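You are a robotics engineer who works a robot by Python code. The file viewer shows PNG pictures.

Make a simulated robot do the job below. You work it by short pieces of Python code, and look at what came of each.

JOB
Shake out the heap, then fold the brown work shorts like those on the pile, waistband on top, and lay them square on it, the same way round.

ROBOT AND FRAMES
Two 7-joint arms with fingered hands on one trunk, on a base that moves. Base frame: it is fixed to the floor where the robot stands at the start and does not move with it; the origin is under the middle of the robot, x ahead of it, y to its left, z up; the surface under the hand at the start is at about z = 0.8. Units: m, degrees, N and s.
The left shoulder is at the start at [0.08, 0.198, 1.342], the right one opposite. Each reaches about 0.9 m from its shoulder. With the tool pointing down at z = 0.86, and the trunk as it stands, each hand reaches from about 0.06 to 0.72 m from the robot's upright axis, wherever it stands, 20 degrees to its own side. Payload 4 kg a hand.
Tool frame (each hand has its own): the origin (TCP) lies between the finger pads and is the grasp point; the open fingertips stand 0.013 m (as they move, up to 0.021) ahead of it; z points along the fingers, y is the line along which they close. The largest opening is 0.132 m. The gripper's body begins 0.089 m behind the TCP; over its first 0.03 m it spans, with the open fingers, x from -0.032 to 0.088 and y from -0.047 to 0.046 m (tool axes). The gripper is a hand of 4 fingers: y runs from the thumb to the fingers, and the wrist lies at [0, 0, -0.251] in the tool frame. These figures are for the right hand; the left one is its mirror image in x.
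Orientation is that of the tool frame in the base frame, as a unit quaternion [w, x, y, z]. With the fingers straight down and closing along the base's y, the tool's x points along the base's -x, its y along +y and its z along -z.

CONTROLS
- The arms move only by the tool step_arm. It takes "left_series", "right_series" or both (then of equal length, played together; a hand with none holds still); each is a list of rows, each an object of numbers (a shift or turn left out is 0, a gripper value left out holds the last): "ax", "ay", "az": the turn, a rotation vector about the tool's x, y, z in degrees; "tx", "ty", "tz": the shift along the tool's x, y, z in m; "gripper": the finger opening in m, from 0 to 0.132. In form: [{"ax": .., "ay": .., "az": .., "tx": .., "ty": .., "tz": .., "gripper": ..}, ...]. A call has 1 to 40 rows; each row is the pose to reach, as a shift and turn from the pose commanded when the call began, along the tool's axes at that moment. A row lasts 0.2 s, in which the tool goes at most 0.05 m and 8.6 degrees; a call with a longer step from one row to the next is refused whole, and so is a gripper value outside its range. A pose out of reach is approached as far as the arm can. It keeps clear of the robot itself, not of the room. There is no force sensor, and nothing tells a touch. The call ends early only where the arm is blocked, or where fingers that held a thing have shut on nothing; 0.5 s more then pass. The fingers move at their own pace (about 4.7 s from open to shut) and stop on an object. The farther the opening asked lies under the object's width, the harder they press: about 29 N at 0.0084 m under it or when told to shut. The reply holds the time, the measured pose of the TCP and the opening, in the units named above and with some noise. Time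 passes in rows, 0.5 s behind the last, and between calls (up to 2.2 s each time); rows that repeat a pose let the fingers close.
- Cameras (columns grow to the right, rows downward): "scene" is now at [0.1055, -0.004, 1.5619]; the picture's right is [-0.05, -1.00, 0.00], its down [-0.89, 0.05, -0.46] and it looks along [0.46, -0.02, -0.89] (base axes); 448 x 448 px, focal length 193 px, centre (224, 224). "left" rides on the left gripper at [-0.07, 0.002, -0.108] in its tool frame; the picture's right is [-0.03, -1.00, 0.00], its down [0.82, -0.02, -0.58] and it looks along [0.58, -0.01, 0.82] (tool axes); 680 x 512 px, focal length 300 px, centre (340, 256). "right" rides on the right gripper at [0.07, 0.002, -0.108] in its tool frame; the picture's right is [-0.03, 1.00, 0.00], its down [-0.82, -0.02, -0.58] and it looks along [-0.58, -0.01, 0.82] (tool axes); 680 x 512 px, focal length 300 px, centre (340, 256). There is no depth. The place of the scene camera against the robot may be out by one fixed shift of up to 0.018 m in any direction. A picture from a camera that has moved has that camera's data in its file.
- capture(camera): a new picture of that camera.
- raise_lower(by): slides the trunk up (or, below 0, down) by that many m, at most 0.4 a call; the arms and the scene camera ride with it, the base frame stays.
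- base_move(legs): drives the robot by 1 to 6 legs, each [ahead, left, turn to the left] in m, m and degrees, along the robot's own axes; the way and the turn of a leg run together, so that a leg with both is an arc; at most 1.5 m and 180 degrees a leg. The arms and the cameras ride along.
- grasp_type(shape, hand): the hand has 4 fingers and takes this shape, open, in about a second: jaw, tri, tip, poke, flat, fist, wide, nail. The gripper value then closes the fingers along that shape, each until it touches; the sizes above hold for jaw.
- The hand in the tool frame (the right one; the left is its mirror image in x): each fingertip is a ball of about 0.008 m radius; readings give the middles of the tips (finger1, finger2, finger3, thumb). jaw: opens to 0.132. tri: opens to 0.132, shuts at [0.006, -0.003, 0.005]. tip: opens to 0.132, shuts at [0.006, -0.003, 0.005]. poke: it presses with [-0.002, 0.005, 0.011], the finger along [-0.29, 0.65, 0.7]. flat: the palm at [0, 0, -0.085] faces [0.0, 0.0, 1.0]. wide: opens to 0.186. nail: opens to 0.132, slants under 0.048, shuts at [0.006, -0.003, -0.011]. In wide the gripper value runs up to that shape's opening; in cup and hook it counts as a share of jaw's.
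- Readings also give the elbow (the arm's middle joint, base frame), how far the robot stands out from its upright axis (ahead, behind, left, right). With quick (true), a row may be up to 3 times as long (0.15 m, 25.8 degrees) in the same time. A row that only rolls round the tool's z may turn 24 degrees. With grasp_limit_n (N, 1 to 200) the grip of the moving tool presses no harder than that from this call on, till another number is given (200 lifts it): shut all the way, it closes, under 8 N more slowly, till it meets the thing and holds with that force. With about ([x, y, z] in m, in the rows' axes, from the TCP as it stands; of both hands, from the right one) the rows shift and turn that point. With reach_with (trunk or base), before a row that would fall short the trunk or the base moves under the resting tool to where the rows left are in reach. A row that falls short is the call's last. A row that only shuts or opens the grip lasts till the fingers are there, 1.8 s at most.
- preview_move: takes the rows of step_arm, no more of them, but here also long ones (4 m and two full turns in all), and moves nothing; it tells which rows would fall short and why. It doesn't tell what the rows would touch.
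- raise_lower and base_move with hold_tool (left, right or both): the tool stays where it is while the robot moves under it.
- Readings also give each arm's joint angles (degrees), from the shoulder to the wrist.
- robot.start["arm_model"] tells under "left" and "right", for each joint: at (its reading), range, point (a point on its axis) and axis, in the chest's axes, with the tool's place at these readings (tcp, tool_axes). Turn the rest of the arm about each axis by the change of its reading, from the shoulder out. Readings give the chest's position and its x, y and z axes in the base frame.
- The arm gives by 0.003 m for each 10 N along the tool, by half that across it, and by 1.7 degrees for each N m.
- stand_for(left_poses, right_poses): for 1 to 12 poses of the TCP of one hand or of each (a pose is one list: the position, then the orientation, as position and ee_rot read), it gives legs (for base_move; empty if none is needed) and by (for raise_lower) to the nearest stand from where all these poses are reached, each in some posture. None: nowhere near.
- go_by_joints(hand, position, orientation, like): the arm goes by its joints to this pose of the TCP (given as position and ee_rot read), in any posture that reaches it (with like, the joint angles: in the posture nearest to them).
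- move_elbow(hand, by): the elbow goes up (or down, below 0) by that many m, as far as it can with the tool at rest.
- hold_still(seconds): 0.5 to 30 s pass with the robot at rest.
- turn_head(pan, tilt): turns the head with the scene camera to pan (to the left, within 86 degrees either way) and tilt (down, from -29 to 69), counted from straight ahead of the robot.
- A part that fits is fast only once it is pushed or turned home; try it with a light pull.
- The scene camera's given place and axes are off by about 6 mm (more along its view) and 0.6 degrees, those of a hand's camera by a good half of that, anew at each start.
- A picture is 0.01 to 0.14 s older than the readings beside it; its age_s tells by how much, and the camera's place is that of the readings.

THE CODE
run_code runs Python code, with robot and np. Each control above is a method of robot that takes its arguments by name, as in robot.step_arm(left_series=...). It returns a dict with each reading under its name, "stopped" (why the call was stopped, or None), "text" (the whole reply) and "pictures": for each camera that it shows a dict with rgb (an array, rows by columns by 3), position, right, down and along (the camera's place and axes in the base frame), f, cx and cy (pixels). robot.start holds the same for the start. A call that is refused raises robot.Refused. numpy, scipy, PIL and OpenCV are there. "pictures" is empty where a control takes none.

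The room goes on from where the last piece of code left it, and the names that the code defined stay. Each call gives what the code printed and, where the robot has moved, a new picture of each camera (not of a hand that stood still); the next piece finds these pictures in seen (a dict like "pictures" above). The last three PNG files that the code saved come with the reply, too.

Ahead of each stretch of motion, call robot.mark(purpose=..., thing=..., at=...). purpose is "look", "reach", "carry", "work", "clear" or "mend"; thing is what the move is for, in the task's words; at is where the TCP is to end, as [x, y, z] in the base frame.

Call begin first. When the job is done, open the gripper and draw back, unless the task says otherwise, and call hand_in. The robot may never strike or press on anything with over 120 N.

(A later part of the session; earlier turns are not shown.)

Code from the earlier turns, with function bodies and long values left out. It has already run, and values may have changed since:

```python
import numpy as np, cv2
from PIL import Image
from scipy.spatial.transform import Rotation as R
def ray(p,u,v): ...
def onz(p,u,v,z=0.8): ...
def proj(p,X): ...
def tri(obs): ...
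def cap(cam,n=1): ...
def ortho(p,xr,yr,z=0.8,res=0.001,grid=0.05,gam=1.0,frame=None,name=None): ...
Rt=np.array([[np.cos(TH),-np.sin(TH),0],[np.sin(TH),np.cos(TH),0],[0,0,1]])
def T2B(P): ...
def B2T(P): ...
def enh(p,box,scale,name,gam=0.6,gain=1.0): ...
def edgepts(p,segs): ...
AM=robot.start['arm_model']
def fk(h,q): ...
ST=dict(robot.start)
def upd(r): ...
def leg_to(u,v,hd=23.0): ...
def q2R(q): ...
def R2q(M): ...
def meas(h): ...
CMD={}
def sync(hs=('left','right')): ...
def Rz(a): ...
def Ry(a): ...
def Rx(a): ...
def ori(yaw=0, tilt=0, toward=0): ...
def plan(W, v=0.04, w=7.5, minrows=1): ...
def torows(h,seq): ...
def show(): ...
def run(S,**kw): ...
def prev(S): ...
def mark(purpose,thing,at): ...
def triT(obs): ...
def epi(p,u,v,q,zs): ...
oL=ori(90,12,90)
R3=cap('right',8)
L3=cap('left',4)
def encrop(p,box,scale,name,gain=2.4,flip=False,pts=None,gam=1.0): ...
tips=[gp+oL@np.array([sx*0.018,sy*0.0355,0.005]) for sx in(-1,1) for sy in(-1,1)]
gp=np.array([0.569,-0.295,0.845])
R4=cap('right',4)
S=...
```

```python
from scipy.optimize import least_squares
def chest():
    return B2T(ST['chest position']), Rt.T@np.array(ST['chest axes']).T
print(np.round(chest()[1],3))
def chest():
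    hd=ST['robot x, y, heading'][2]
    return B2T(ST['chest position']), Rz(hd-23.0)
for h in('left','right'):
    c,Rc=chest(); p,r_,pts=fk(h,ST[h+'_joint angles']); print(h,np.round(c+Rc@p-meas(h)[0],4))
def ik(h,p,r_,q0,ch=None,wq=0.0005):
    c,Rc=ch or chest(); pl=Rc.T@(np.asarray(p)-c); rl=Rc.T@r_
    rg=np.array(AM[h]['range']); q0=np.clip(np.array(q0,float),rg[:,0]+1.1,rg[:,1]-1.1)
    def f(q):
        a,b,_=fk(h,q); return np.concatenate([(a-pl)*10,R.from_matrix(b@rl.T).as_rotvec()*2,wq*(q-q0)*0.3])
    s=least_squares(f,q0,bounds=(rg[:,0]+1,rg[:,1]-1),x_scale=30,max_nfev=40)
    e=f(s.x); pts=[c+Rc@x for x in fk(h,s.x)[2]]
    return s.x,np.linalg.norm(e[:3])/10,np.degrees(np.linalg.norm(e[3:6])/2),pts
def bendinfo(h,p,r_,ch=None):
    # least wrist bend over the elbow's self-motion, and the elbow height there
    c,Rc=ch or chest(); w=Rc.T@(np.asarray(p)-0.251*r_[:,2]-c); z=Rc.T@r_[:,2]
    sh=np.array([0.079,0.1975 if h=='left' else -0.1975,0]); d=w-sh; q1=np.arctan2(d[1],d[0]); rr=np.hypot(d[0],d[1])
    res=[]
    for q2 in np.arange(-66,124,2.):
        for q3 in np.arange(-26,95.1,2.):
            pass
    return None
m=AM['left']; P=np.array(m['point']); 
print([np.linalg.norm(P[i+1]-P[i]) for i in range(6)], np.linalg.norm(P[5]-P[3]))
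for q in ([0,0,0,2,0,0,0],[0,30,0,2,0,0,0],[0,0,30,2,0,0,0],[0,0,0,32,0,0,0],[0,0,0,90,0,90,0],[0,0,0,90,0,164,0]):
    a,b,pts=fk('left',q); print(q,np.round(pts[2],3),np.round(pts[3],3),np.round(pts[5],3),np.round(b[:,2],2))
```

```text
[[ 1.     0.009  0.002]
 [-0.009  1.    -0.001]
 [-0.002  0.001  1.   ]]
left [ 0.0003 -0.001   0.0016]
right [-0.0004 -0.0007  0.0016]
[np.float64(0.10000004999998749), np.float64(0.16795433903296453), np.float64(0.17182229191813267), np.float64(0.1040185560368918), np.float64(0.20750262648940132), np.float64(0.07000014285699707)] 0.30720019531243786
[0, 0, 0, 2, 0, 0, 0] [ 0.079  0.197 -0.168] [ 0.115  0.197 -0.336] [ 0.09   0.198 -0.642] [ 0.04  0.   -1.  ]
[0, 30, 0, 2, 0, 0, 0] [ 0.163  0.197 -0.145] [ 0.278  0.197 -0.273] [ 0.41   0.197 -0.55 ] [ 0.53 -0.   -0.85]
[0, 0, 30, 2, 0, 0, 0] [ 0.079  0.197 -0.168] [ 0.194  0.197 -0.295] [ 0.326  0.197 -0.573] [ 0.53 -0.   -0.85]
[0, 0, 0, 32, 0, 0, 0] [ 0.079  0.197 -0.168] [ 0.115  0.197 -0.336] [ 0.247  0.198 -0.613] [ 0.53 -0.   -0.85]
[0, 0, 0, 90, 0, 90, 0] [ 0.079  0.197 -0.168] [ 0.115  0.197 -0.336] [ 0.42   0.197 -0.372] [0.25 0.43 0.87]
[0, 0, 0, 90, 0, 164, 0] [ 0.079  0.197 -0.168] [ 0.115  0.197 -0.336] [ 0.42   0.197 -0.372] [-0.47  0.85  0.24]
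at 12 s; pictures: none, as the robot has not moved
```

```python
def reach(h,p,r_,ch=None,lim=115):
    c,Rc=ch or chest(); w=Rc.T@(np.asarray(p)-0.251*r_[:,2]-c); z=Rc.T@r_[:,2]
    d=w-np.array([0.079,0.1975 if h=='left' else -0.1975,0]); q1=np.arctan2(d[1],d[0]); rr=np.hypot(d[0],d[1])
    ph=np.radians(np.arange(0,220,0.5)); a3=ph-np.radians(6.7)
    ex=rr-0.3072*np.sin(a3); ez=d[2]+0.3072*np.cos(a3); D=np.hypot(ex,ez)
    ce=(D**2-0.168**2-0.1718**2)/(2*0.168*0.1718); ok=np.abs(ce)<=1; e=np.arccos(np.clip(ce,-1,1))
    q3=np.degrees(e)-12.1; q2=np.degrees(np.arctan2(ex,-ez)-np.arctan2(0.1718*np.sin(e),0.168+0.1718*np.cos(e))); q4=np.degrees(ph)-q2-q3
    fa=np.stack([np.sin(ph)*np.cos(q1),np.sin(ph)*np.sin(q1),-np.cos(ph)],-1); bend=np.degrees(np.arccos(np.clip(fa@z,-1,1)))
    ok&=(q3<=94)&(q2>=-65)&(q2<=123)&(q4>=3)&(q4<=146)&(abs(np.degrees(q1))<106)
    if not ok.any(): return 'FAR %.3f'%np.hypot(rr,d[2])
    b=bend[ok]; zz=(ez+c[2])[ok]
    return '%s bend %d-%d elbz %.2f-%.2f d %.2f q1 %d'%('ok ' if b.min()<lim else 'BEND',b.min(),b.max(),zz.min(),zz.max(),np.hypot(rr,d[2]),np.degrees(q1))
for tw in (-90,-60,-45,-30,0):
  for tl in (45,60,75,90):
    o=ori(180+tw,tl,tw)
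    print(tw,tl,[reach('left',[0.55,-0.24,z],o) for z in (1.15,1.36)])
```

```text
-90 45 ['BEND bend 117-130 elbz 1.08-1.18 d 0.39 q1 5', 'BEND bend 129-135 elbz 1.24-1.30 d 0.44 q1 5']
-90 60 ['ok  bend 111-119 elbz 1.06-1.17 d 0.40 q1 11', 'BEND bend 119-121 elbz 1.19-1.26 d 0.43 q1 11']
-90 75 ['ok  bend 107-110 elbz 1.04-1.16 d 0.42 q1 14', 'ok  bend 108-110 elbz 1.14-1.22 d 0.41 q1 14']
-90 90 ['ok  bend 102-105 elbz 1.02-1.16 d 0.45 q1 15', 'ok  bend 96-101 elbz 1.10-1.20 d 0.41 q1 15']
-60 45 ['ok  bend 104-124 elbz 1.05-1.14 d 0.30 q1 2', 'BEND bend 126-139 elbz 1.23-1.25 d 0.36 q1 2']
-60 60 ['ok  bend 91-107 elbz 1.02-1.13 d 0.29 q1 9', 'ok  bend 112-122 elbz 1.18-1.21 d 0.32 q1 9']
-60 75 ['ok  bend 80-91 elbz 1.00-1.13 d 0.31 q1 14', 'ok  bend 96-105 elbz 1.12-1.17 d 0.29 q1 14']
-60 90 ['ok  bend 75-78 elbz 1.00-1.13 d 0.33 q1 15', 'ok  bend 80-87 elbz 1.06-1.14 d 0.28 q1 15']
-45 45 ['ok  bend 97-123 elbz 1.04-1.13 d 0.27 q1 -3', 'BEND bend 127-146 elbz 1.23-1.24 d 0.33 q1 -3']
-45 60 ['ok  bend 77-102 elbz 1.01-1.13 d 0.25 q1 2', 'ok  bend 112-131 elbz 1.18-1.19 d 0.28 q1 2']
-45 75 ['ok  bend 64-79 elbz 1.00-1.12 d 0.25 q1 7', 'ok  bend 92-112 elbz 1.12-1.15 d 0.24 q1 7']
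-45 90 ['ok  bend 54-60 elbz 1.00-1.11 d 0.29 q1 9', 'ok  bend 69-88 elbz 1.06-1.13 d 0.22 q1 9']
-30 45 ['ok  bend 92-123 elbz 1.04-1.13 d 0.25 q1 -12', 'BEND bend 129-154 elbz 1.23-1.24 d 0.32 q1 -12']
-30 60 ['ok  bend 69-96 elbz 1.01-1.12 d 0.22 q1 -9', 'ok  bend 113-142 elbz 1.18-1.19 d 0.25 q1 -9']
-30 75 ['ok  bend 48-66 elbz 1.01-1.10 d 0.22 q1 -6', 'ok  bend 89-121 elbz 1.12-1.14 d 0.20 q1 -6']
-30 90 ['ok  bend 28-39 elbz 1.02-1.10 d 0.26 q1 -5', 'ok  bend 56-90 elbz 1.05-1.14 d 0.18 q1 -5']
0 45 ['ok  bend 95-123 elbz 1.04-1.13 d 0.26 q1 -33', 'BEND bend 128-148 elbz 1.23-1.24 d 0.33 q1 -33']
0 60 ['ok  bend 74-100 elbz 1.01-1.13 d 0.24 q1 -39', 'ok  bend 112-134 elbz 1.18-1.19 d 0.27 q1 -39']
0 75 ['ok  bend 59-75 elbz 1.00-1.11 d 0.24 q1 -43', 'ok  bend 91-115 elbz 1.12-1.15 d 0.23 q1 -43']
0 90 ['ok  bend 47-54 elbz 1.01-1.10 d 0.28 q1 -45', 'ok  bend 66-89 elbz 1.06-1.13 d 0.20 q1 -45']
at 12 s; pictures: none, as the robot has not moved
```

```python
S=plan({'left':[([0.568,-0.287,0.94],ori(92,3,-40),None),([0.58,-0.26,1.15],ori(108,42,-55),None),([0.60,-0.24,1.37],ori(120,78,-60),None)],
        'right':[([0.555,-0.585,1.0],ori(85,28,70),None),([0.545,-0.56,1.08],ori(68,52,55),None),([0.53,-0.52,1.17],ori(50,80,50),None)]},v=0.035)
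t=prev(S); print(len(S['left']),t)
if t.startswith('every'):
    mark('work','lift the heap of brown work shorts to shake it out',[0.60,-0.24,1.37])
    r=run(S); show()
```

```text
16 left hand would fall short: row 13, 14, 15, 16 (row 13: joint 5, 6 at its end (1 is at the shoulder); short by 0.031 m and 6.0 degrees; another posture of the arm reaches the last pose; with reach_with the robot looks for a place from which the rows are in reach)
right hand would fall short: row 9, 10, 11, 12, 13, 14, 15, 16 (row 9: joint 5, 6 at its end (1 is at the shoulder); short by 0.009 m and 3.0 degrees; another posture of the arm reaches the last pose; with reach_with the robot looks for a place from which the rows are in reach)
left fingertips at the last pose, as now bent (base frame): [[0.637, 0.002, 1.352], [0.646, 0.002, 1.387], [0.656, 0.016, 1.387], [0.647, 0.016, 1.351]]
right fingertips at the last pose, as now bent (base frame): [[0.619, -0.248, 1.152], [0.62, -0.242, 1.188], [0.762, -0.285, 1.188], [0.76, -0.291, 1.153]]
at 12 s; pictures: scene
```

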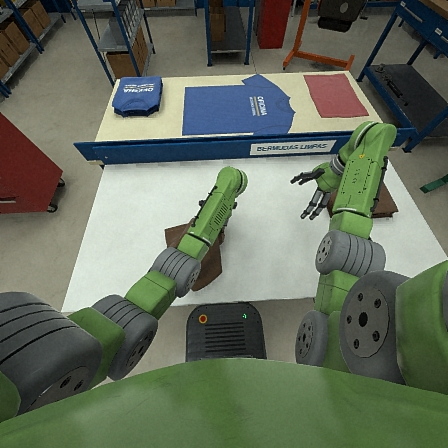

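```python
def jpath(h,qa,qb,n=8):
    c,Rc=chest()
    for s in np.linspace(0,1,n+1):
        a,b,_=fk(h,np.array(qa)*(1-s)+np.array(qb)*s); print('  ',np.round(c+Rc@a,2),np.round(Rc@b[:,2],2),np.round(Rc@b[:,0],2))
qa,e1,e2,_=ik('left',[0.575,-0.275,1.03],ori(98,20,-40),ST['left_joint angles']); print(np.round(qa),e1,e2)
tgL=(np.array([0.60,-0.24,1.37]),ori(120,80,-60))
qb,e1,e2,_=ik('left',*tgL,[10,-10,80,50,110,-90,-90]); print(np.round(qb),e1,e2)
jpath('left',qa,qb)
for yaw in (50,140,-40):
    tgR=(np.array([0.53,-0.52,1.17]),ori(yaw,80,50))
    qr,e1,e2,_=ik('right',*tgR,[20,-30,80,50,110,-90,0]); print(yaw,np.round(qr),e1,e2)
    jpath('right',ST['right_joint angles'],qr,4)
```

```text
[-19. -10.  60.  82. 128. 148. -28.] 3.521037800039888e-06 0.0003725578630829489
[  13.  -15.   94.   68.  104. -108.  -87.] 1.750988268820162e-06 0.0005129143119477498
   [ 0.58 -0.28  1.03] [ 0.26 -0.22 -0.94] [ 0.1  -0.96  0.25]
   [ 0.68 -0.17  1.1 ] [ 0.66  0.12 -0.74] [-0.03 -0.98 -0.18]
   [ 0.74 -0.08  1.22] [ 0.88  0.36 -0.31] [ 0.08 -0.75 -0.65]
   [ 0.74 -0.04  1.37] [0.89 0.4  0.2 ] [ 0.33 -0.27 -0.91]
   [ 0.7  -0.07  1.5 ] [0.76 0.21 0.62] [ 0.55  0.31 -0.77]
   [ 0.65 -0.13  1.56] [ 0.57 -0.17  0.8 ] [ 0.62  0.73 -0.29]
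   [ 0.61 -0.21  1.55] [ 0.45 -0.57  0.68] [0.49 0.8  0.35]
   [ 0.6  -0.26  1.47] [ 0.43 -0.85  0.31] [0.27 0.45 0.85]
   [ 0.6  -0.24  1.37] [ 0.49 -0.85 -0.17] [ 0.09 -0.15  0.98]
50 [  45.  -33.   67.   89.  128. -124. -105.] 4.259091128201782e-06 0.0027781628802860344
   [ 0.56 -0.6   0.99] [ 0.    0.34 -0.94] [ 0.   -0.94 -0.34]
   [ 0.61 -0.86  1.05] [ 0.37 -0.62 -0.69] [ 0.39 -0.57  0.72]
   [ 0.65 -0.89  1.28] [ 0.69 -0.67  0.28] [0.31 0.62 0.72]
   [ 0.62 -0.66  1.36] [0.77 0.22 0.6 ] [ 0.06  0.91 -0.41]
   [ 0.53 -0.52  1.17] [ 0.63  0.75 -0.17] [-0.11 -0.13 -0.98]
140 [  45.  -50.   94.   68.  125. -122.  153.] 1.179821848621403e-05 0.004764725192316301
   [ 0.56 -0.6   0.99] [ 0.    0.34 -0.94] [ 0.   -0.94 -0.34]
   [ 0.59 -0.86  1.03] [ 0.33 -0.61 -0.72] [-0.58 -0.73  0.36]
   [ 0.64 -0.89  1.25] [ 0.7  -0.69  0.17] [-0.71 -0.7   0.07]
   [ 0.63 -0.68  1.34] [0.85 0.15 0.51] [ 0.08 -0.99  0.14]
   [ 0.53 -0.52  1.17] [ 0.63  0.75 -0.17] [ 0.77 -0.64  0.  ]
-40 [  45.  -44.   84.   76.  126. -123.  -22.] 3.842362805944516e-06 0.00044058039087123256
   [ 0.56 -0.6   0.99] [ 0.    0.34 -0.94] [ 0.   -0.94 -0.34]
   [ 0.6  -0.86  1.04] [ 0.34 -0.61 -0.71] [ 0.09 -0.73  0.68]
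   [ 0.64 -0.89  1.27] [ 0.7  -0.68  0.21] [-0.14  0.16  0.98]
   [ 0.62 -0.67  1.35] [0.82 0.17 0.55] [-0.48  0.72  0.49]
   [ 0.53 -0.52  1.17] [ 0.63  0.75 -0.17] [-0.77  0.64  0.  ]
at 12 s; pictures: none, as the robot has not moved
```

```python
S=plan({'left':[([0.569,-0.288,0.93],ori(92,3,-10),None),([0.59,-0.25,1.14],ori(105,42,-20),None)]},v=0.035)
t=prev(S); print(len(S['left']),t)
if t.startswith('every'):
    mark('work','lift the heap of brown work shorts to shake it out',[0.59,-0.25,1.14])
    r=run(S); show()
    R5=cap('right',4); encrop(R5,(180,200,520,450),3.5,'r.png',flip=True,gain=2.2)
```

```text
9 every row is in reach
left fingertips at the last pose, as now bent (base frame): [[0.626, 0.007, 1.122], [0.647, -0.018, 1.139], [0.656, -0.008, 1.148], [0.636, 0.019, 1.131]]
left [ 0.5888 -0.2487  1.141 ] err [-0.0012  0.0013  0.001 ] z [ 0.63 -0.23 -0.74] y [-0.77 -0.33 -0.54] w 0.0 q [-18.8, -14.0, 59.6, 104.1, 128.7, 137.4, -17.0] elb [ 0.25 -0.13  1.08]
right [ 0.5589 -0.5992  0.9914] err [-0.0011  0.0008  0.0014] z [ 0.    0.34 -0.94] y [-1. -0. -0.] w 0.132 q [25.3, -8.5, 87.9, 27.0, 136.8, 151.3, -82.0] elb [ 0.28 -0.55  1.18]
t 14.5 chest [ 0.076 -0.291  1.338] stopped None
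at 15 s; pictures: scene, left, r.png
```

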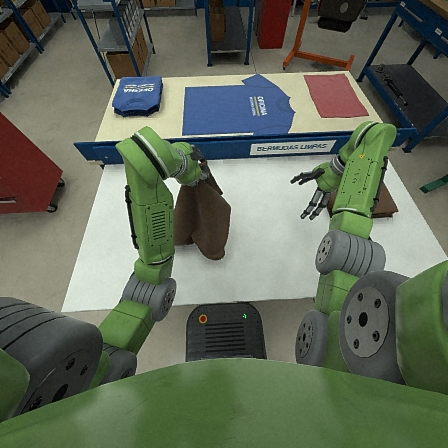

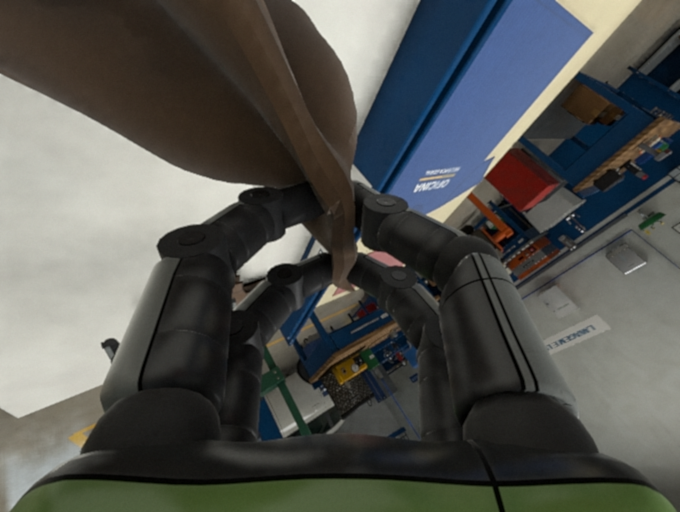

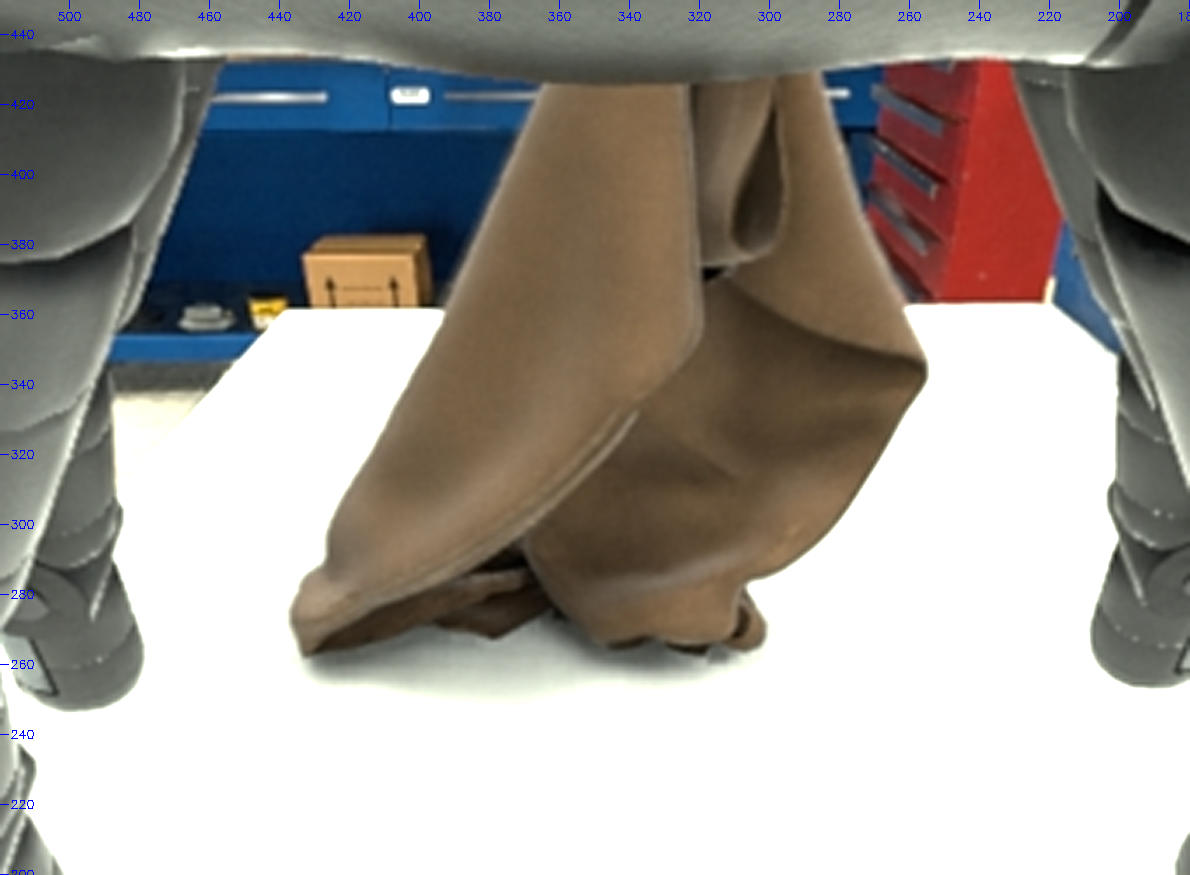

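```python
def goj(h,p,r_,like=None):
    kw={} if like is None else dict(like=[float(x) for x in like])
    r=upd(robot.go_by_joints(hand=h,position=[float(x) for x in T2B(p)],orientation=R2q(Rt@r_),**kw))
    if r['stopped']: print(r['text']); sync([h])
    else: CMD[h]=(np.array(p,float),r_)
    return r
tgL=(np.array([0.62,-0.24,1.38]),ori(130,88,-50))
qb,e1,e2,_=ik('left',*tgL,[10,-10,80,50,110,-90,-90]); print(np.round(qb),e1,e2)
jpath('left',ST['left_joint angles'],qb)
mark('work','lift the heap of brown work shorts to shake it out',tgL[0])
try:
    r=goj('left',*tgL,qb); show()
except robot.Refused as e: print('refused',e)
```

```text
[  9. -22.  90.  78.  89. -90. -93.] 2.6645503344615918e-06 0.0014012148256596837
   [ 0.59 -0.25  1.14] [ 0.63 -0.24 -0.74] [ 0.12 -0.91  0.39]
   [ 0.66 -0.14  1.22] [ 0.87  0.13 -0.47] [ 0.12 -0.99 -0.05]
   [ 0.68 -0.06  1.33] [ 0.92  0.39 -0.06] [ 0.3  -0.8  -0.52]
   [ 0.66 -0.03  1.45] [0.81 0.44 0.38] [ 0.54 -0.31 -0.79]
   [ 0.62 -0.06  1.54] [0.65 0.26 0.72] [ 0.65  0.31 -0.7 ]
   [ 0.59 -0.12  1.58] [ 0.52 -0.08  0.85] [ 0.57  0.78 -0.27]
   [ 0.58 -0.2   1.56] [ 0.49 -0.46  0.74] [0.34 0.88 0.32]
   [ 0.6  -0.25  1.49] [ 0.55 -0.72  0.42] [0.12 0.56 0.82]
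   [ 0.62 -0.24  1.38] [ 0.64 -0.77 -0.03] [ 0.02 -0.03  1.  ]
refused it found no way there; nothing moved
at 16 s; pictures: scene
```

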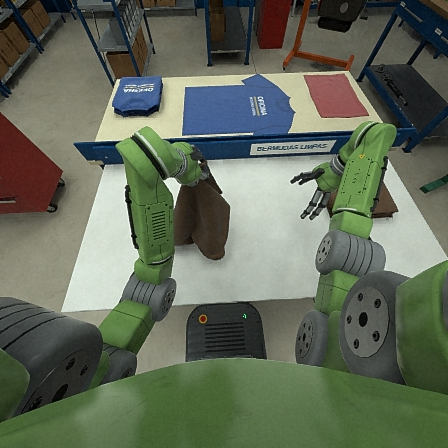

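```python
def fkT(h,q):
    c,Rc=chest(); a,b,_=fk(h,q); return c+Rc@a, Rc@b
def fitq(h,p,q0,free=(0,1,2,3)):
    q0=np.array(q0,float); free=list(free); rg=np.array(AM[h]['range'])
    def f(x):
        q=q0.copy(); q[free]=x; return np.concatenate([(fkT(h,q)[0]-p)*100,0.01*(x-q0[free])])
    s=least_squares(f,q0[free],bounds=(rg[free,0]+2,rg[free,1]-2)); q=q0.copy(); q[free]=s.x; return q
qA=fitq('left',np.array([0.68,-0.20,1.33]),[-25,-25,80,65,110,35,-20]); print(np.round(qA))
jpath('left',ST['left_joint angles'],qA,4)
tgL=(np.array([0.63,-0.26,1.38]),ori(135,92,-45))
qb,e1,e2,_=ik('left',*tgL,[10,-25,90,55,90,-70,-90]); print(np.round(qb),e1,e2)
jpath('left',qA,qb,6)
q0=np.array(ST['left_joint angles'])
W=[(*fkT('left',q0+(qA-q0)*s),None) for s in (0.25,0.5,0.75,1)]
S=plan({'left':W}); print(len(S['left']),prev(S))
```

```text
[-23. -38.  81.  82. 110.  35. -20.]
   [ 0.59 -0.25  1.14] [ 0.63 -0.24 -0.74] [ 0.12 -0.91  0.39]
   [ 0.64 -0.18  1.17] [ 0.81  0.05 -0.58] [ 0.11 -0.99  0.06]
   [ 0.67 -0.15  1.22] [ 0.92  0.23 -0.3 ] [ 0.14 -0.95 -0.29]
   [ 0.68 -0.15  1.28] [0.97 0.24 0.02] [ 0.2  -0.77 -0.61]
   [ 0.68 -0.2   1.33] [0.95 0.07 0.3 ] [ 0.29 -0.49 -0.82]
[  3. -30.  94.  79.  76. -75. -99.] 2.0393035458995957e-06 0.0009072577841595345
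   [ 0.68 -0.2   1.33] [0.95 0.07 0.3 ] [ 0.29 -0.49 -0.82]
   [ 0.66 -0.21  1.41] [ 0.84 -0.04  0.54] [ 0.54 -0.01 -0.84]
   [ 0.64 -0.23  1.46] [ 0.72 -0.22  0.66] [ 0.67  0.47 -0.58]
   [ 0.62 -0.26  1.48] [ 0.63 -0.42  0.65] [ 0.62  0.77 -0.1 ]
   [ 0.61 -0.28  1.47] [ 0.6  -0.6   0.53] [0.42 0.8  0.43]
   [ 0.62 -0.28  1.43] [ 0.63 -0.71  0.31] [0.17 0.51 0.84]
   [ 0.63 -0.26  1.38] [ 0.71 -0.71  0.03] [-0.02  0.02  1.  ]
15 every row is in reach
left fingertips at the last pose, as now bent (base frame): [[0.694, 0.101, 1.341], [0.712, 0.084, 1.314], [0.717, 0.071, 1.322], [0.699, 0.088, 1.35]]
at 16 s; pictures: scene
```

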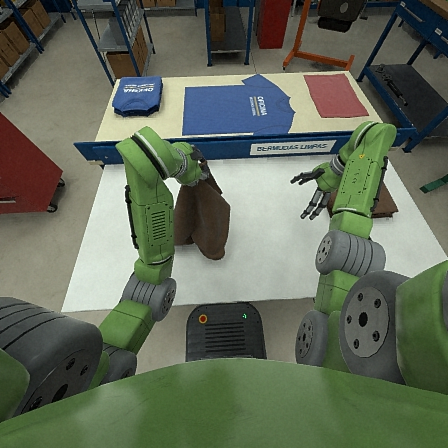

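```python
qA[6]=-125
jpath('left',q0,qA,4); jpath('left',qA,qb,4)
W=[(*fkT('left',q0+(qA-q0)*s),None) for s in (0.25,0.5,0.75,1)]
S=plan({'left':W}); t=prev(S); print(len(S['left']),t)
if t.startswith('every') and fkT('left',qA)[1][2,0]>0.3:
    mark('work','lift the heap of brown work shorts to shake it out',tgL[0])
    r=run(S); show()
    try:
        r=goj('left',*tgL,qb); show()
    except robot.Refused as e: print('refused',e)
```

```text
[ 0.59 -0.25  1.14] [ 0.63 -0.24 -0.74] [ 0.12 -0.91  0.39]
   [ 0.64 -0.18  1.17] [ 0.81  0.05 -0.58] [-0.15 -0.94 -0.3 ]
   [ 0.67 -0.15  1.22] [ 0.92  0.23 -0.3 ] [-0.19 -0.4  -0.9 ]
   [ 0.68 -0.15  1.28] [0.97 0.24 0.02] [-0.09  0.43 -0.9 ]
   [ 0.68 -0.2   1.33] [0.95 0.07 0.3 ] [ 0.01  0.97 -0.25]
   [ 0.68 -0.2   1.33] [0.95 0.07 0.3 ] [ 0.01  0.97 -0.25]
   [ 0.65 -0.22  1.44] [ 0.78 -0.12  0.61] [0.07 0.99 0.11]
   [ 0.62 -0.26  1.48] [ 0.63 -0.42  0.65] [0.01 0.85 0.53]
   [ 0.61 -0.28  1.45] [ 0.61 -0.67  0.43] [-0.06  0.5   0.87]
   [ 0.63 -0.26  1.38] [ 0.71 -0.71  0.03] [-0.02  0.02  1.  ]
26 left hand would fall short: row 25, 26 (row 25: joint 5 at its end (1 is at the shoulder); short by 0.005 m and 134.0 degrees; another posture of the arm reaches the last pose; with reach_with the robot looks for a place from which the rows are in reach)
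left fingertips at the last pose, as now bent (base frame): [[0.708, 0.07, 1.349], [0.697, 0.101, 1.334], [0.704, 0.1, 1.32], [0.715, 0.067, 1.334]]
at 16 s; pictures: scene
```

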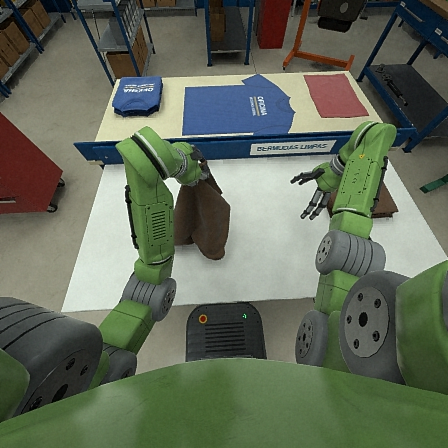

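```python
for tw in (-10,-20,-30):
    o=ori(150+tw,72,tw)
    q,e1,e2,_=ik('left',[0.62,-0.24,1.39],o,ST['left_joint angles']); print(tw,np.round(q),round(e1,4),round(e2,2))
o=ori(135,72,-18)
S=plan({'left':[([0.62,-0.24,1.39],o,None)]},v=0.035); t=prev(S); print(len(S['left']),t)
if t.startswith('every'):
    mark('work','lift the heap of brown work shorts to shake it out',[0.62,-0.24,1.39])
    r=run(S); show()
    R5=cap('right',4); encrop(R5,(180,200,520,450),3.5,'r.png',flip=True,gain=2.2)
    S5=cap('scene',6); encrop(S5,(140,50,280,270),5,'s.png',gain=2.2)
```

```text
-10 [-24.  10.  65. 103. 116. 134.  11.] 0.0 0.0
-20 [-14.  11.  63. 104. 134. 136.   9.] 0.0 0.0
-30 [ -5.  13.  61. 104. 154. 135.   9.] 0.0 0.0
8 every row is in reach
left fingertips at the last pose, as now bent (base frame): [[0.66, 0.019, 1.369], [0.672, 0.009, 1.402], [0.674, 0.023, 1.408], [0.662, 0.034, 1.375]]
left [ 0.6177 -0.2382  1.3909] err [-0.0023  0.0018  0.0009] z [ 0.91 -0.3  -0.3 ] y [-0.41 -0.8  -0.43] w 0.0 q [-16.1, 11.6, 62.8, 105.6, 129.4, 137.4, 11.1] elb [ 0.35 -0.15  1.16]
right [ 0.5591 -0.5994  0.9913] err [-0.0009  0.0006  0.0013] z [ 0.    0.34 -0.94] y [-1. -0. -0.] w 0.132 q [25.3, -8.6, 88.0, 27.1, 136.8, 151.3, -82.0] elb [ 0.28 -0.55  1.18]
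t 19.0 chest [ 0.077 -0.291  1.338] stopped None
at 21 s; pictures: scene, left, r.png, s.png
```

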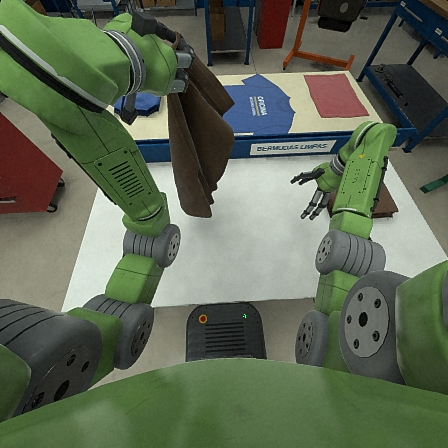

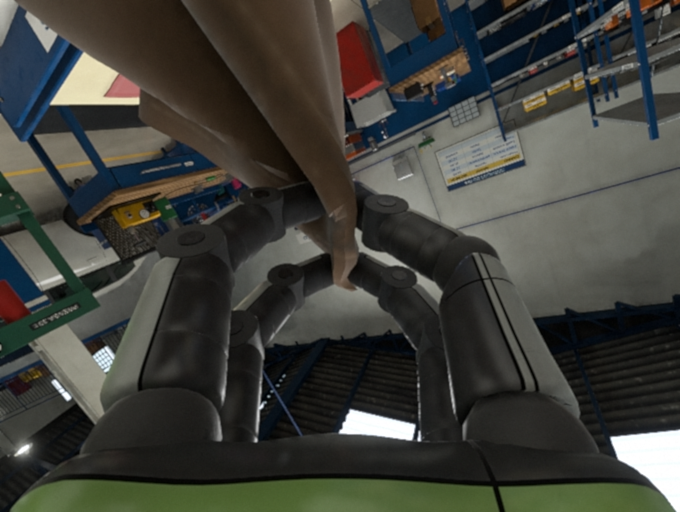

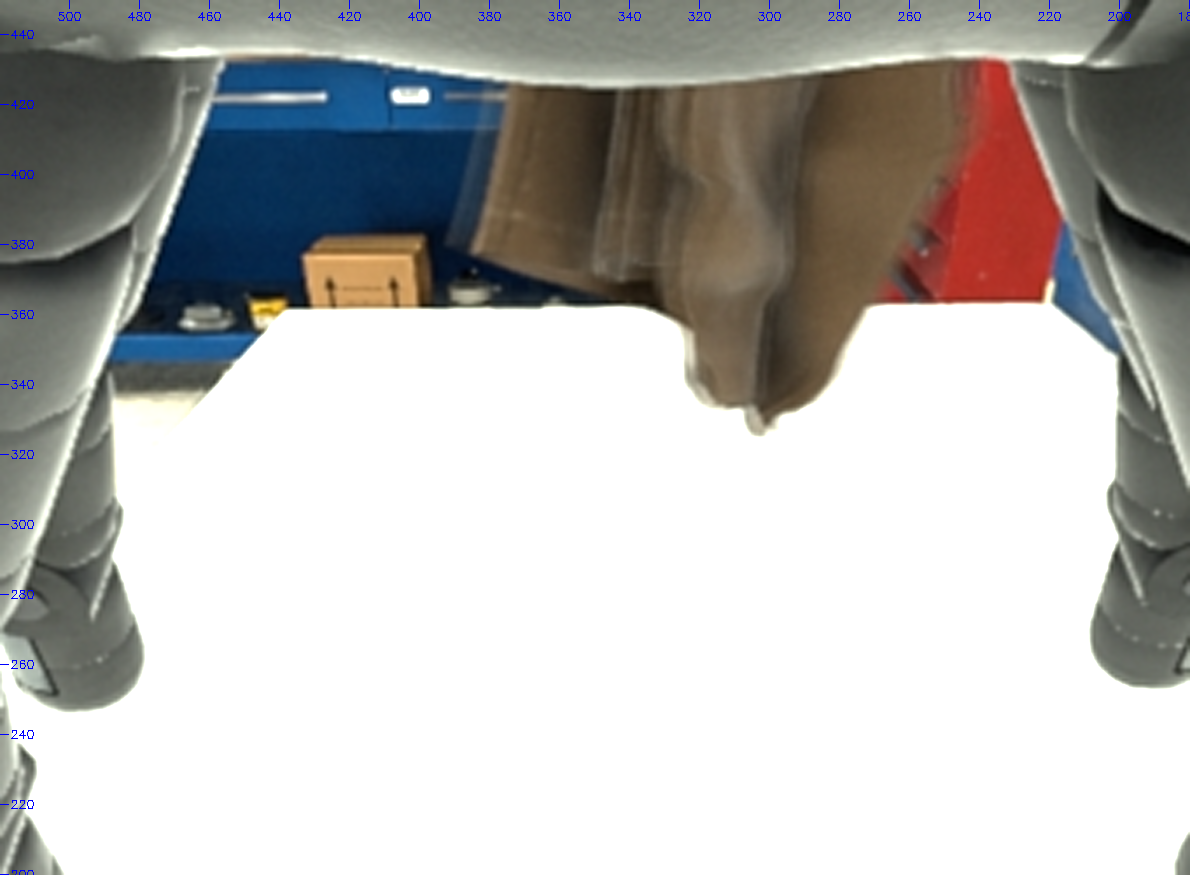

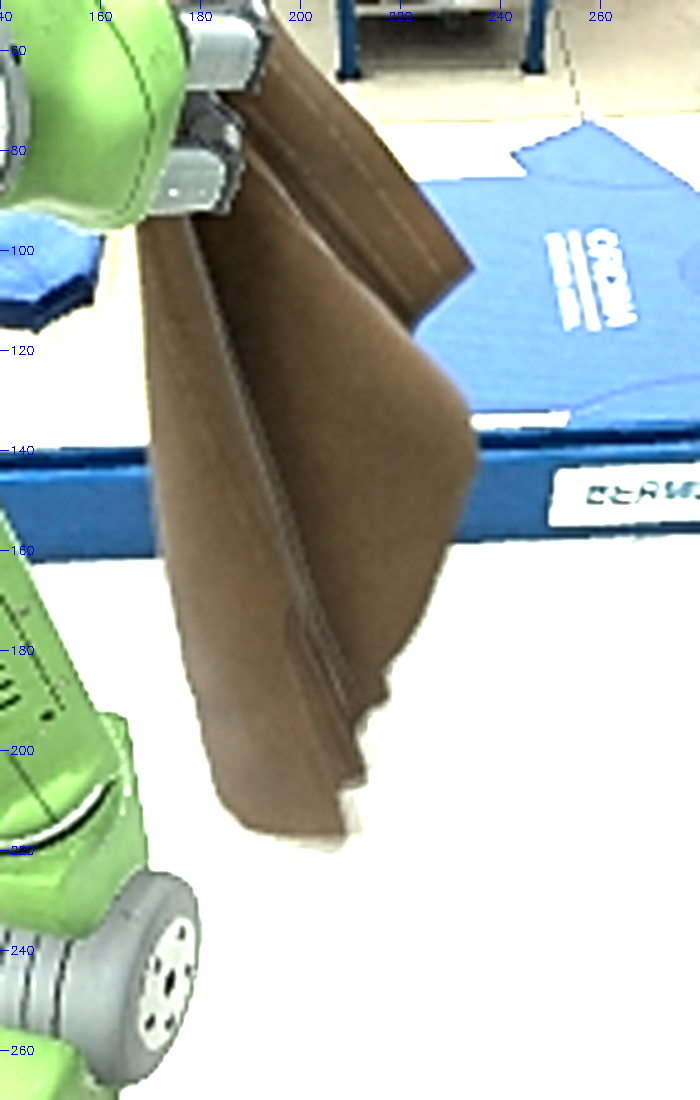

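```python
S6=cap('scene',4); L6=cap('left',3); R6=cap('right',3)
encrop(S6,(150,20,260,170),8,'s.png',gain=2.6)
encrop(L6,(20,0,380,300),3.5,'l.png',gain=2.0)
print(robot.capture(camera='scene').get('clock'))
```

```text
None
at 25 s; pictures: s.png, l.png
```

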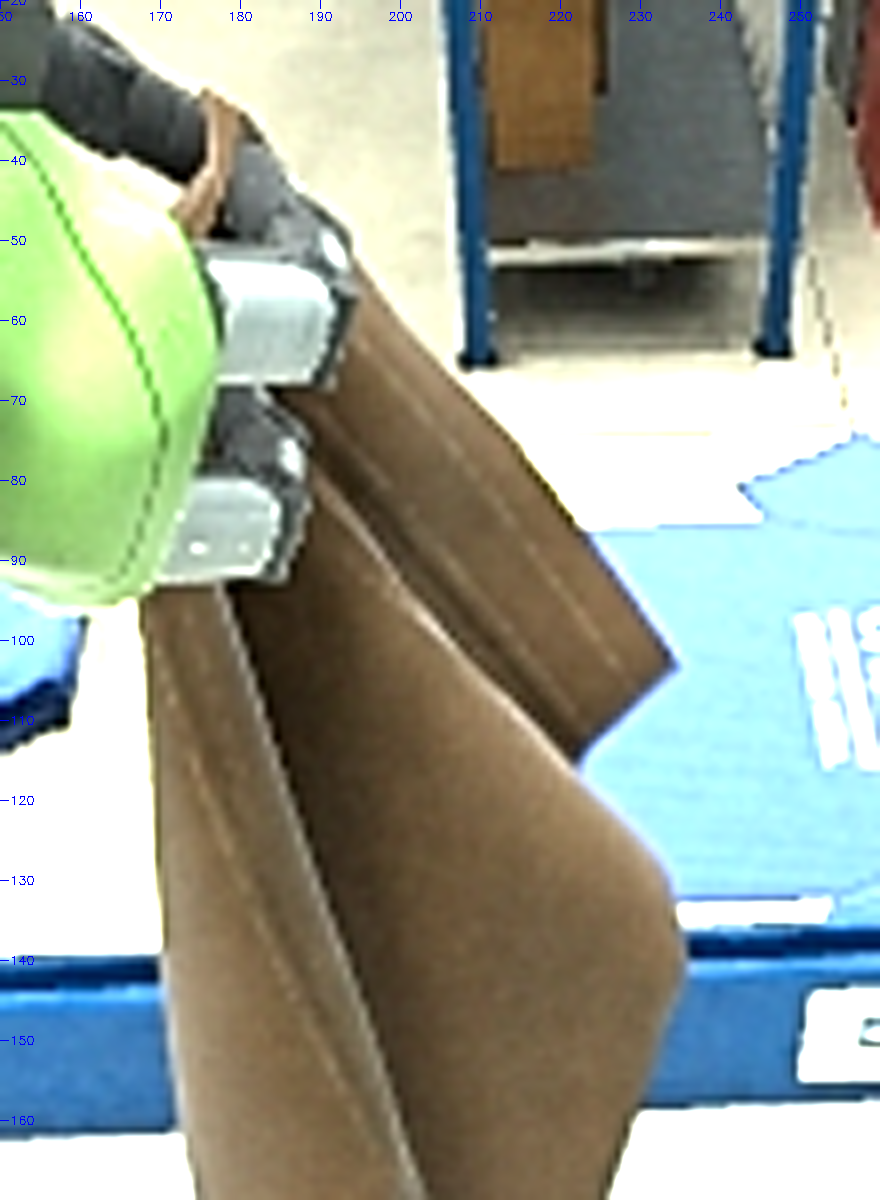

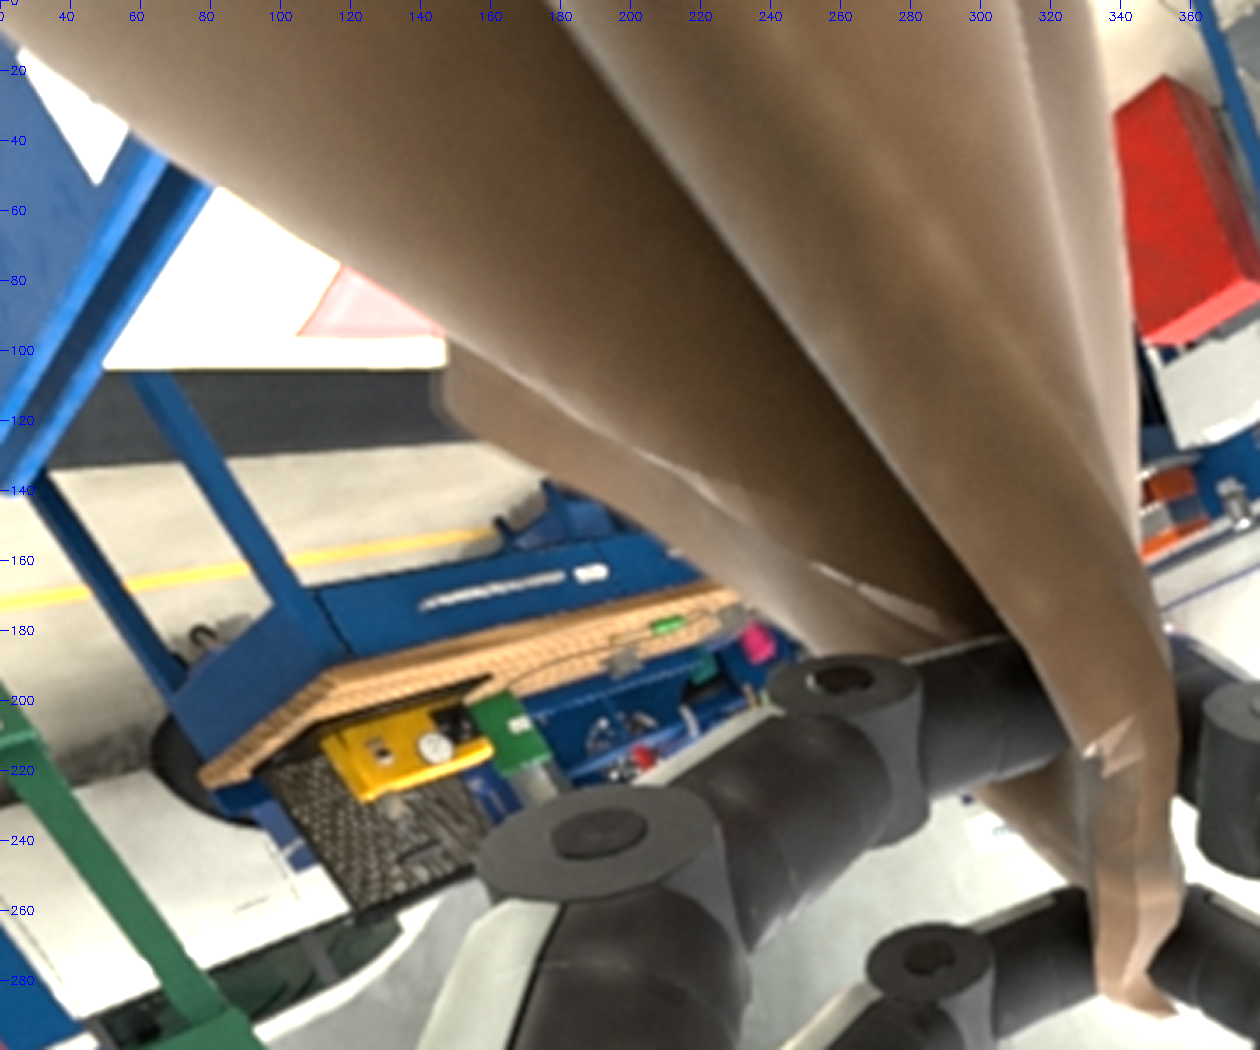

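```python
print('corner',triT([(S6,234.8,103),(L6,146,120)]))
print('top of pleat',triT([(S6,176,31),(L6,350,289)]))
for (u,v) in ((234.8,103),(222,116),(213,73)):
    o,d=ray(S6,u,v)
    print((u,v),[np.round(B2T(o+d*s),3).tolist() for s in (0.40,0.45,0.5,0.55)])
print(np.round(B2T(S6['position']),3),np.round(B2T(L6['position']),3))
```

```text
corner (array([ 0.6459, -0.3501,  1.2842]), [[-0.0, -1.7], [-5.4, -4.4]])
top of pleat (array([ 0.6196, -0.2447,  1.4164]), [[1.4, 1.6], [5.3, 2.4]])
(234.8, 103) [[0.585, -0.343, 1.317], [0.635, -0.349, 1.287], [0.686, -0.355, 1.257], [0.736, -0.361, 1.226]]
(222, 116) [[0.563, -0.315, 1.305], [0.61, -0.318, 1.273], [0.658, -0.32, 1.241], [0.705, -0.323, 1.209]]
(213, 73) [[0.643, -0.302, 1.345], [0.7, -0.302, 1.319], [0.758, -0.303, 1.292], [0.816, -0.304, 1.265]]
[ 0.181 -0.296  1.558] [ 0.51  -0.173  1.364]
at 25 s; pictures: none, as the robot has not moved
```

```python
def reach2(h,p,r_,ch=None,br=1,full=False):
    c,Rc=ch or chest(); w=Rc.T@(np.asarray(p,float)-0.251*r_[:,2]-c); z=Rc.T@r_[:,2]; sg=1 if h=='left' else -1
    d=w-np.array([0.079,0.1975*sg,0]); q1=np.arctan2(d[1],d[0]); rr=np.hypot(d[0],d[1])
    ph=np.radians(np.arange(0,220,0.5)); a3=ph-np.radians(6.7)
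    ex=rr-0.3072*np.sin(a3); ez=d[2]+0.3072*np.cos(a3); D=np.hypot(ex,ez)
    ce=(D**2-0.168**2-0.1718**2)/(2*0.168*0.1718); ok=np.abs(ce)<=1; e=np.arccos(np.clip(ce,-1,1))
    q3=np.degrees(e)-12.1; q2=np.degrees(np.arctan2(ex,-ez)-np.arctan2(0.1718*np.sin(e),0.168+0.1718*np.cos(e))); q4=np.degrees(ph)-q2-q3
    fa=np.stack([np.sin(ph)*np.cos(q1),np.sin(ph)*np.sin(q1),-np.cos(ph)],-1); up=np.stack([np.cos(ph)*np.cos(q1),np.cos(ph)*np.sin(q1),np.sin(ph)],-1)
    out=np.array([-np.sin(q1),np.cos(q1),0])*sg
    cb=fa@z; az=np.degrees(np.arctan2(up@z,out@z)); c6=(cb-0.25)/0.75; q6=np.degrees(np.arccos(np.clip(c6,-1,1)))
    dl=np.degrees(np.arctan2(2,np.tan(np.radians(q6/2)))); q5=(br*dl-az+180)%360-180
    mg=np.min([95-q3,q2+66,124-q2,q4-2,147-q4,164-q6-np.maximum(-1-c6,0)*100,164-abs(q5)],0); mg[~ok]=-99
    i=np.argmax(mg)
    if full: return dict(m=round(mg[i],1),q=np.round([np.degrees(q1)*sg,q2[i],q3[i],q4[i],q5[i],br*q6[i]]).tolist(),elbz=round(ez[i]+c[2],2),d=round(np.hypot(rr,d[2]),3))
    return mg[i]
print(reach2('left',*CMD['left'],full=True),reach2('right',*CMD['right'],full=True))
def mk(z,y):
    z=np.array(z,float); z/=np.linalg.norm(z); y=np.array(y,float); y=y-z*(y@z); y/=np.linalg.norm(y); return np.stack([np.cross(y,z),y,z],1)
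for zc in (1.29,1.10):
  for zd in ([0,0.77,-0.64],[0.3,0.7,-0.64],[0.5,0.6,-0.62],[0.6,0.5,-0.62],[0.7,0.45,-0.55],[0.4,0.5,-0.77],[0,0.5,-0.87]):
    o=mk(zd,[-1,0,0]); print(zc,zd,reach2('right',[0.64,-0.33,zc],o,full=True),reach2('right',[0.64,-0.33,zc],o,br=-1,full=True))
```

```text
{'m': np.float64(29.5), 'q': [-16.0, 10.0, 66.0, 103.0, 131.0, 134.0], 'elbz': np.float64(1.16), 'd': np.float64(0.278)} {'m': np.float64(9.9), 'q': [25.0, -8.0, 84.0, 31.0, 135.0, 154.0], 'elbz': np.float64(1.17), 'd': np.float64(0.465)}
1.29 [0, 0.77, -0.64] {'m': np.float64(-1.3), 'q': [3.0, 31.0, 73.0, 29.0, 165.0, 165.0], 'elbz': np.float64(1.27), 'd': np.float64(0.5)} {'m': np.float64(9.5), 'q': [3.0, 30.0, 84.0, 12.0, 124.0, -155.0], 'elbz': np.float64(1.3), 'd': np.float64(0.5)}
1.29 [0.3, 0.7, -0.64] {'m': np.float64(1.9), 'q': [2.0, 27.0, 52.0, 75.0, 161.0, 162.0], 'elbz': np.float64(1.19), 'd': np.float64(0.426)} {'m': np.float64(16.8), 'q': [2.0, 15.0, 78.0, 53.0, 110.0, -147.0], 'elbz': np.float64(1.22), 'd': np.float64(0.426)}
1.29 [0.5, 0.6, -0.62] {'m': np.float64(8.8), 'q': [-2.0, 20.0, 53.0, 88.0, 155.0, 154.0], 'elbz': np.float64(1.17), 'd': np.float64(0.376)} {'m': np.float64(21.4), 'q': [-2.0, 10.0, 72.0, 73.0, 95.0, -143.0], 'elbz': np.float64(1.18), 'd': np.float64(0.376)}
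1.29 [0.6, 0.5, -0.62] {'m': np.float64(15.5), 'q': [-6.0, 12.0, 64.0, 85.0, 148.0, 148.0], 'elbz': np.float64(1.17), 'd': np.float64(0.354)} {'m': np.float64(22.0), 'q': [-6.0, 7.0, 72.0, 79.0, 83.0, -142.0], 'elbz': np.float64(1.18), 'd': np.float64(0.354)}
1.29 [0.7, 0.45, -0.55] {'m': np.float64(19.6), 'q': [-9.0, 14.0, 53.0, 100.0, 144.0, 144.0], 'elbz': np.float64(1.14), 'd': np.float64(0.326)} {'m': np.float64(28.0), 'q': [-9.0, 5.0, 66.0, 91.0, 72.0, -136.0], 'elbz': np.float64(1.15), 'd': np.float64(0.326)}
1.29 [0.4, 0.5, -0.77] {'m': np.float64(8.7), 'q': [-6.0, 14.0, 86.0, 49.0, 144.0, 155.0], 'elbz': np.float64(1.24), 'd': np.float64(0.414)} {'m': np.float64(8.7), 'q': [-6.0, 14.0, 86.0, 49.0, 97.0, -155.0], 'elbz': np.float64(1.24), 'd': np.float64(0.414)}
1.29 [0, 0.5, -0.87] {'m': np.float64(-6.3), 'q': [-5.0, 44.0, 86.0, -4.0, 135.0, 170.0], 'elbz': np.float64(1.35), 'd': np.float64(0.516)} {'m': np.float64(-6.3), 'q': [-5.0, 44.0, 86.0, -4.0, 114.0, -170.0], 'elbz': np.float64(1.35), 'd': np.float64(0.516)}
1.1 [0, 0.77, -0.64] {'m': np.float64(-5.4), 'q': [3.0, 36.0, 1.0, 92.0, 169.0, 159.0], 'elbz': np.float64(1.09), 'd': np.float64(0.494)} {'m': np.float64(25.6), 'q': [3.0, 8.0, 69.0, 37.0, 106.0, -138.0], 'elbz': np.float64(1.17), 'd': np.float64(0.494)}
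1.1 [0.3, 0.7, -0.64] {'m': np.float64(-4.9), 'q': [2.0, -20.0, 99.0, 33.0, -169.0, 108.0], 'elbz': np.float64(1.18), 'd': np.float64(0.418)} {'m': np.float64(38.3), 'q': [2.0, -2.0, 56.0, 75.0, 91.0, -126.0], 'elbz': np.float64(1.1), 'd': np.float64(0.418)}
1.1 [0.5, 0.6, -0.62] {'m': np.float64(-6.5), 'q': [-2.0, -37.0, 102.0, 49.0, -170.0, 92.0], 'elbz': np.float64(1.16), 'd': np.float64(0.37)} {'m': np.float64(48.3), 'q': [-2.0, -6.0, 46.0, 95.0, 75.0, -116.0], 'elbz': np.float64(1.07), 'd': np.float64(0.37)}
1.1 [0.6, 0.5, -0.62] {'m': np.float64(-0.8), 'q': [-6.0, 18.0, -2.0, 129.0, 165.0, 121.0], 'elbz': np.float64(1.03), 'd': np.float64(0.347)} {'m': np.float64(47.2), 'q': [-6.0, -10.0, 46.0, 100.0, 61.0, -110.0], 'elbz': np.float64(1.06), 'd': np.float64(0.347)}
1.1 [0.7, 0.45, -0.55] {'m': np.float64(-1.2), 'q': [-9.0, 17.0, -10.0, 137.0, 165.0, 109.0], 'elbz': np.float64(1.01), 'd': np.float64(0.329)} {'m': np.float64(45.3), 'q': [-9.0, -18.0, 50.0, 102.0, 49.0, -96.0], 'elbz': np.float64(1.05), 'd': np.float64(0.329)}
1.1 [0.4, 0.5, -0.77] {'m': np.float64(14.5), 'q': [-6.0, 24.0, 7.0, 115.0, 149.0, 149.0], 'elbz': np.float64(1.06), 'd': np.float64(0.39)} {'m': np.float64(34.8), 'q': [-6.0, -5.0, 60.0, 79.0, 75.0, -129.0], 'elbz': np.float64(1.1), 'd': np.float64(0.39)}
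1.1 [0, 0.5, -0.87] {'m': np.float64(13.4), 'q': [-5.0, 12.0, 73.0, 35.0, 151.0, 151.0], 'elbz': np.float64(1.2), 'd': np.float64(0.488)} {'m': np.float64(17.3), 'q': [-5.0, 11.0, 78.0, 29.0, 91.0, -147.0], 'elbz': np.float64(1.21), 'd': np.float64(0.488)}
at 25 s; pictures: none, as the robot has not moved
```

```python
oR=mk([0.45,0.62,-0.62],[-1,0,0]); gR=np.array([0.64,-0.322,1.292]); pre=gR-oR[:,2]*0.12
print(reach2('right',pre,oR,full=True))
S=plan({'right':[([0.585,-0.52,1.2],mk([0.45,0.45,-0.72],[-1,0,0]),0.08),(pre,oR,0.08)]},v=0.04); t=prev(S); print(len(S['right']),t)
if t.startswith('every'):
    mark('reach','right corner of the waistband',gR)
    r=run(S); show()
```

```text
{'m': np.float64(-0.9), 'q': [11.0, 10.0, 96.0, 53.0, 159.0, 165.0], 'elbz': np.float64(1.25), 'd': np.float64(0.374)}
11 right hand would fall short: row 8, 9, 10 (row 8: joint 3, 6 at its end (1 is at the shoulder); short by 0.011 m and 1.0 degrees; another posture of the arm reaches the last pose; with reach_with the robot looks for a place from which the rows are in reach)
right fingertips at the last pose, as now bent (base frame): [[0.627, -0.148, 1.329], [0.617, -0.125, 1.354], [0.757, -0.117, 1.402], [0.767, -0.141, 1.377]]
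at 25 s; pictures: scene
```

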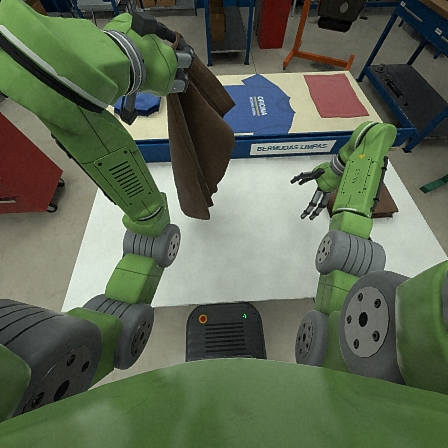

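```python
oR=mk([0.58,0.58,-0.55],[-1,0,0]); pre=np.array([0.595,-0.415,1.335])
print(reach2('right',pre,oR,full=True),reach2('right',gR,oR,full=True))
S=plan({'right':[([0.585,-0.52,1.17],mk([0.45,0.42,-0.72],[-1,0,0]),0.08),(pre,oR,0.08)]},v=0.04); t=prev(S); print(len(S['right']),t)
if t.startswith('every'):
    mark('reach','right corner of the waistband',gR)
    r=run(S); show()
```

```text
{'m': np.float64(2.5), 'q': [13.0, 12.0, 69.0, 88.0, 162.0, 161.0], 'elbz': np.float64(1.18), 'd': np.float64(0.332)} {'m': np.float64(10.6), 'q': [-4.0, 27.0, 35.0, 106.0, 153.0, 153.0], 'elbz': np.float64(1.14), 'd': np.float64(0.352)}
10 every row is in reach
right fingertips at the last pose, as now bent (base frame): [[0.646, -0.151, 1.29], [0.637, -0.128, 1.316], [0.771, -0.139, 1.376], [0.781, -0.162, 1.35]]
left [ 0.618  -0.2372  1.3907] err [-0.002   0.0028  0.0007] z [ 0.9  -0.3  -0.31] y [-0.41 -0.81 -0.43] w 0.0 q [-16.2, 11.6, 62.8, 105.6, 129.4, 137.4, 11.0] elb [ 0.35 -0.15  1.16]
right [ 0.5942 -0.4121  1.3365] err [-0.0008  0.0029  0.0015] z [ 0.59  0.59 -0.56] y [-0.81  0.42 -0.4 ] w 0.0788 q [13.2, 7.4, 76.7, 82.3, 164.4, 156.7, -19.9] elb [ 0.34 -0.53  1.19]
t 27.8 chest [ 0.077 -0.29   1.338] stopped None
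at 28 s; pictures: scene, right
```

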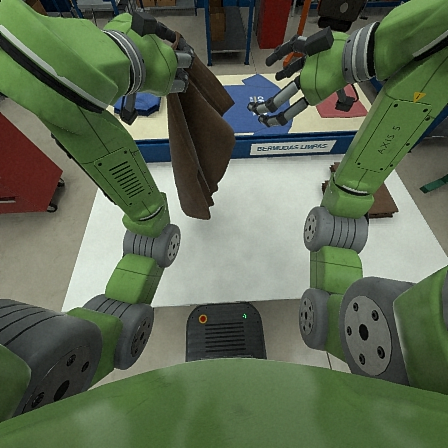

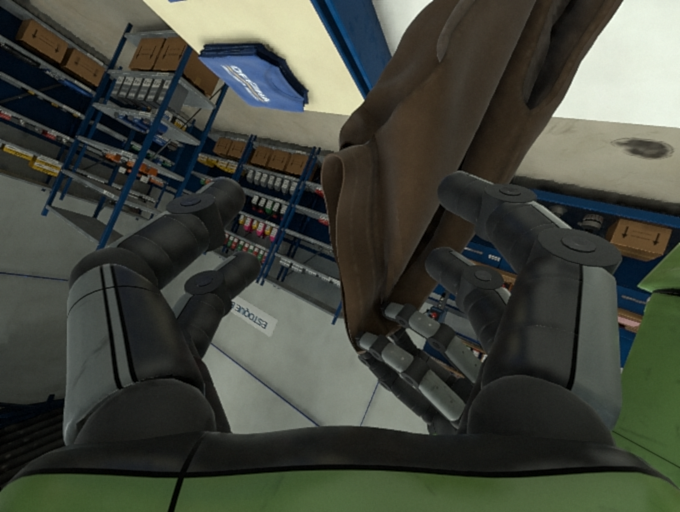

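```python
S7=cap('scene',1); R7=cap('right',1); L7=cap('left',1)
encrop(R7,(280,0,620,400),3,'r.png',gain=3.2,flip=True)
encrop(R7,(305,90,425,260),7,'r2.png',gain=3.5,flip=True)
encrop(S7,(160,20,310,170),7,'s.png',gain=2.6)
o,d=ray(S7,234.8,103)
for s in (0.42,0.44,0.46,0.48,0.5): print(np.round(B2T(o+d*s),3),np.round(proj(R7,o+d*s)))
```

```text
[ 0.605 -0.345  1.305] [392. 221.]
[ 0.625 -0.348  1.293] [371. 196.]
[ 0.645 -0.35   1.281] [352. 173.]
[ 0.665 -0.352  1.269] [334. 151.]
[ 0.686 -0.355  1.257] [317. 131.]
at 31 s; pictures: r.png, r2.png, s.png
```

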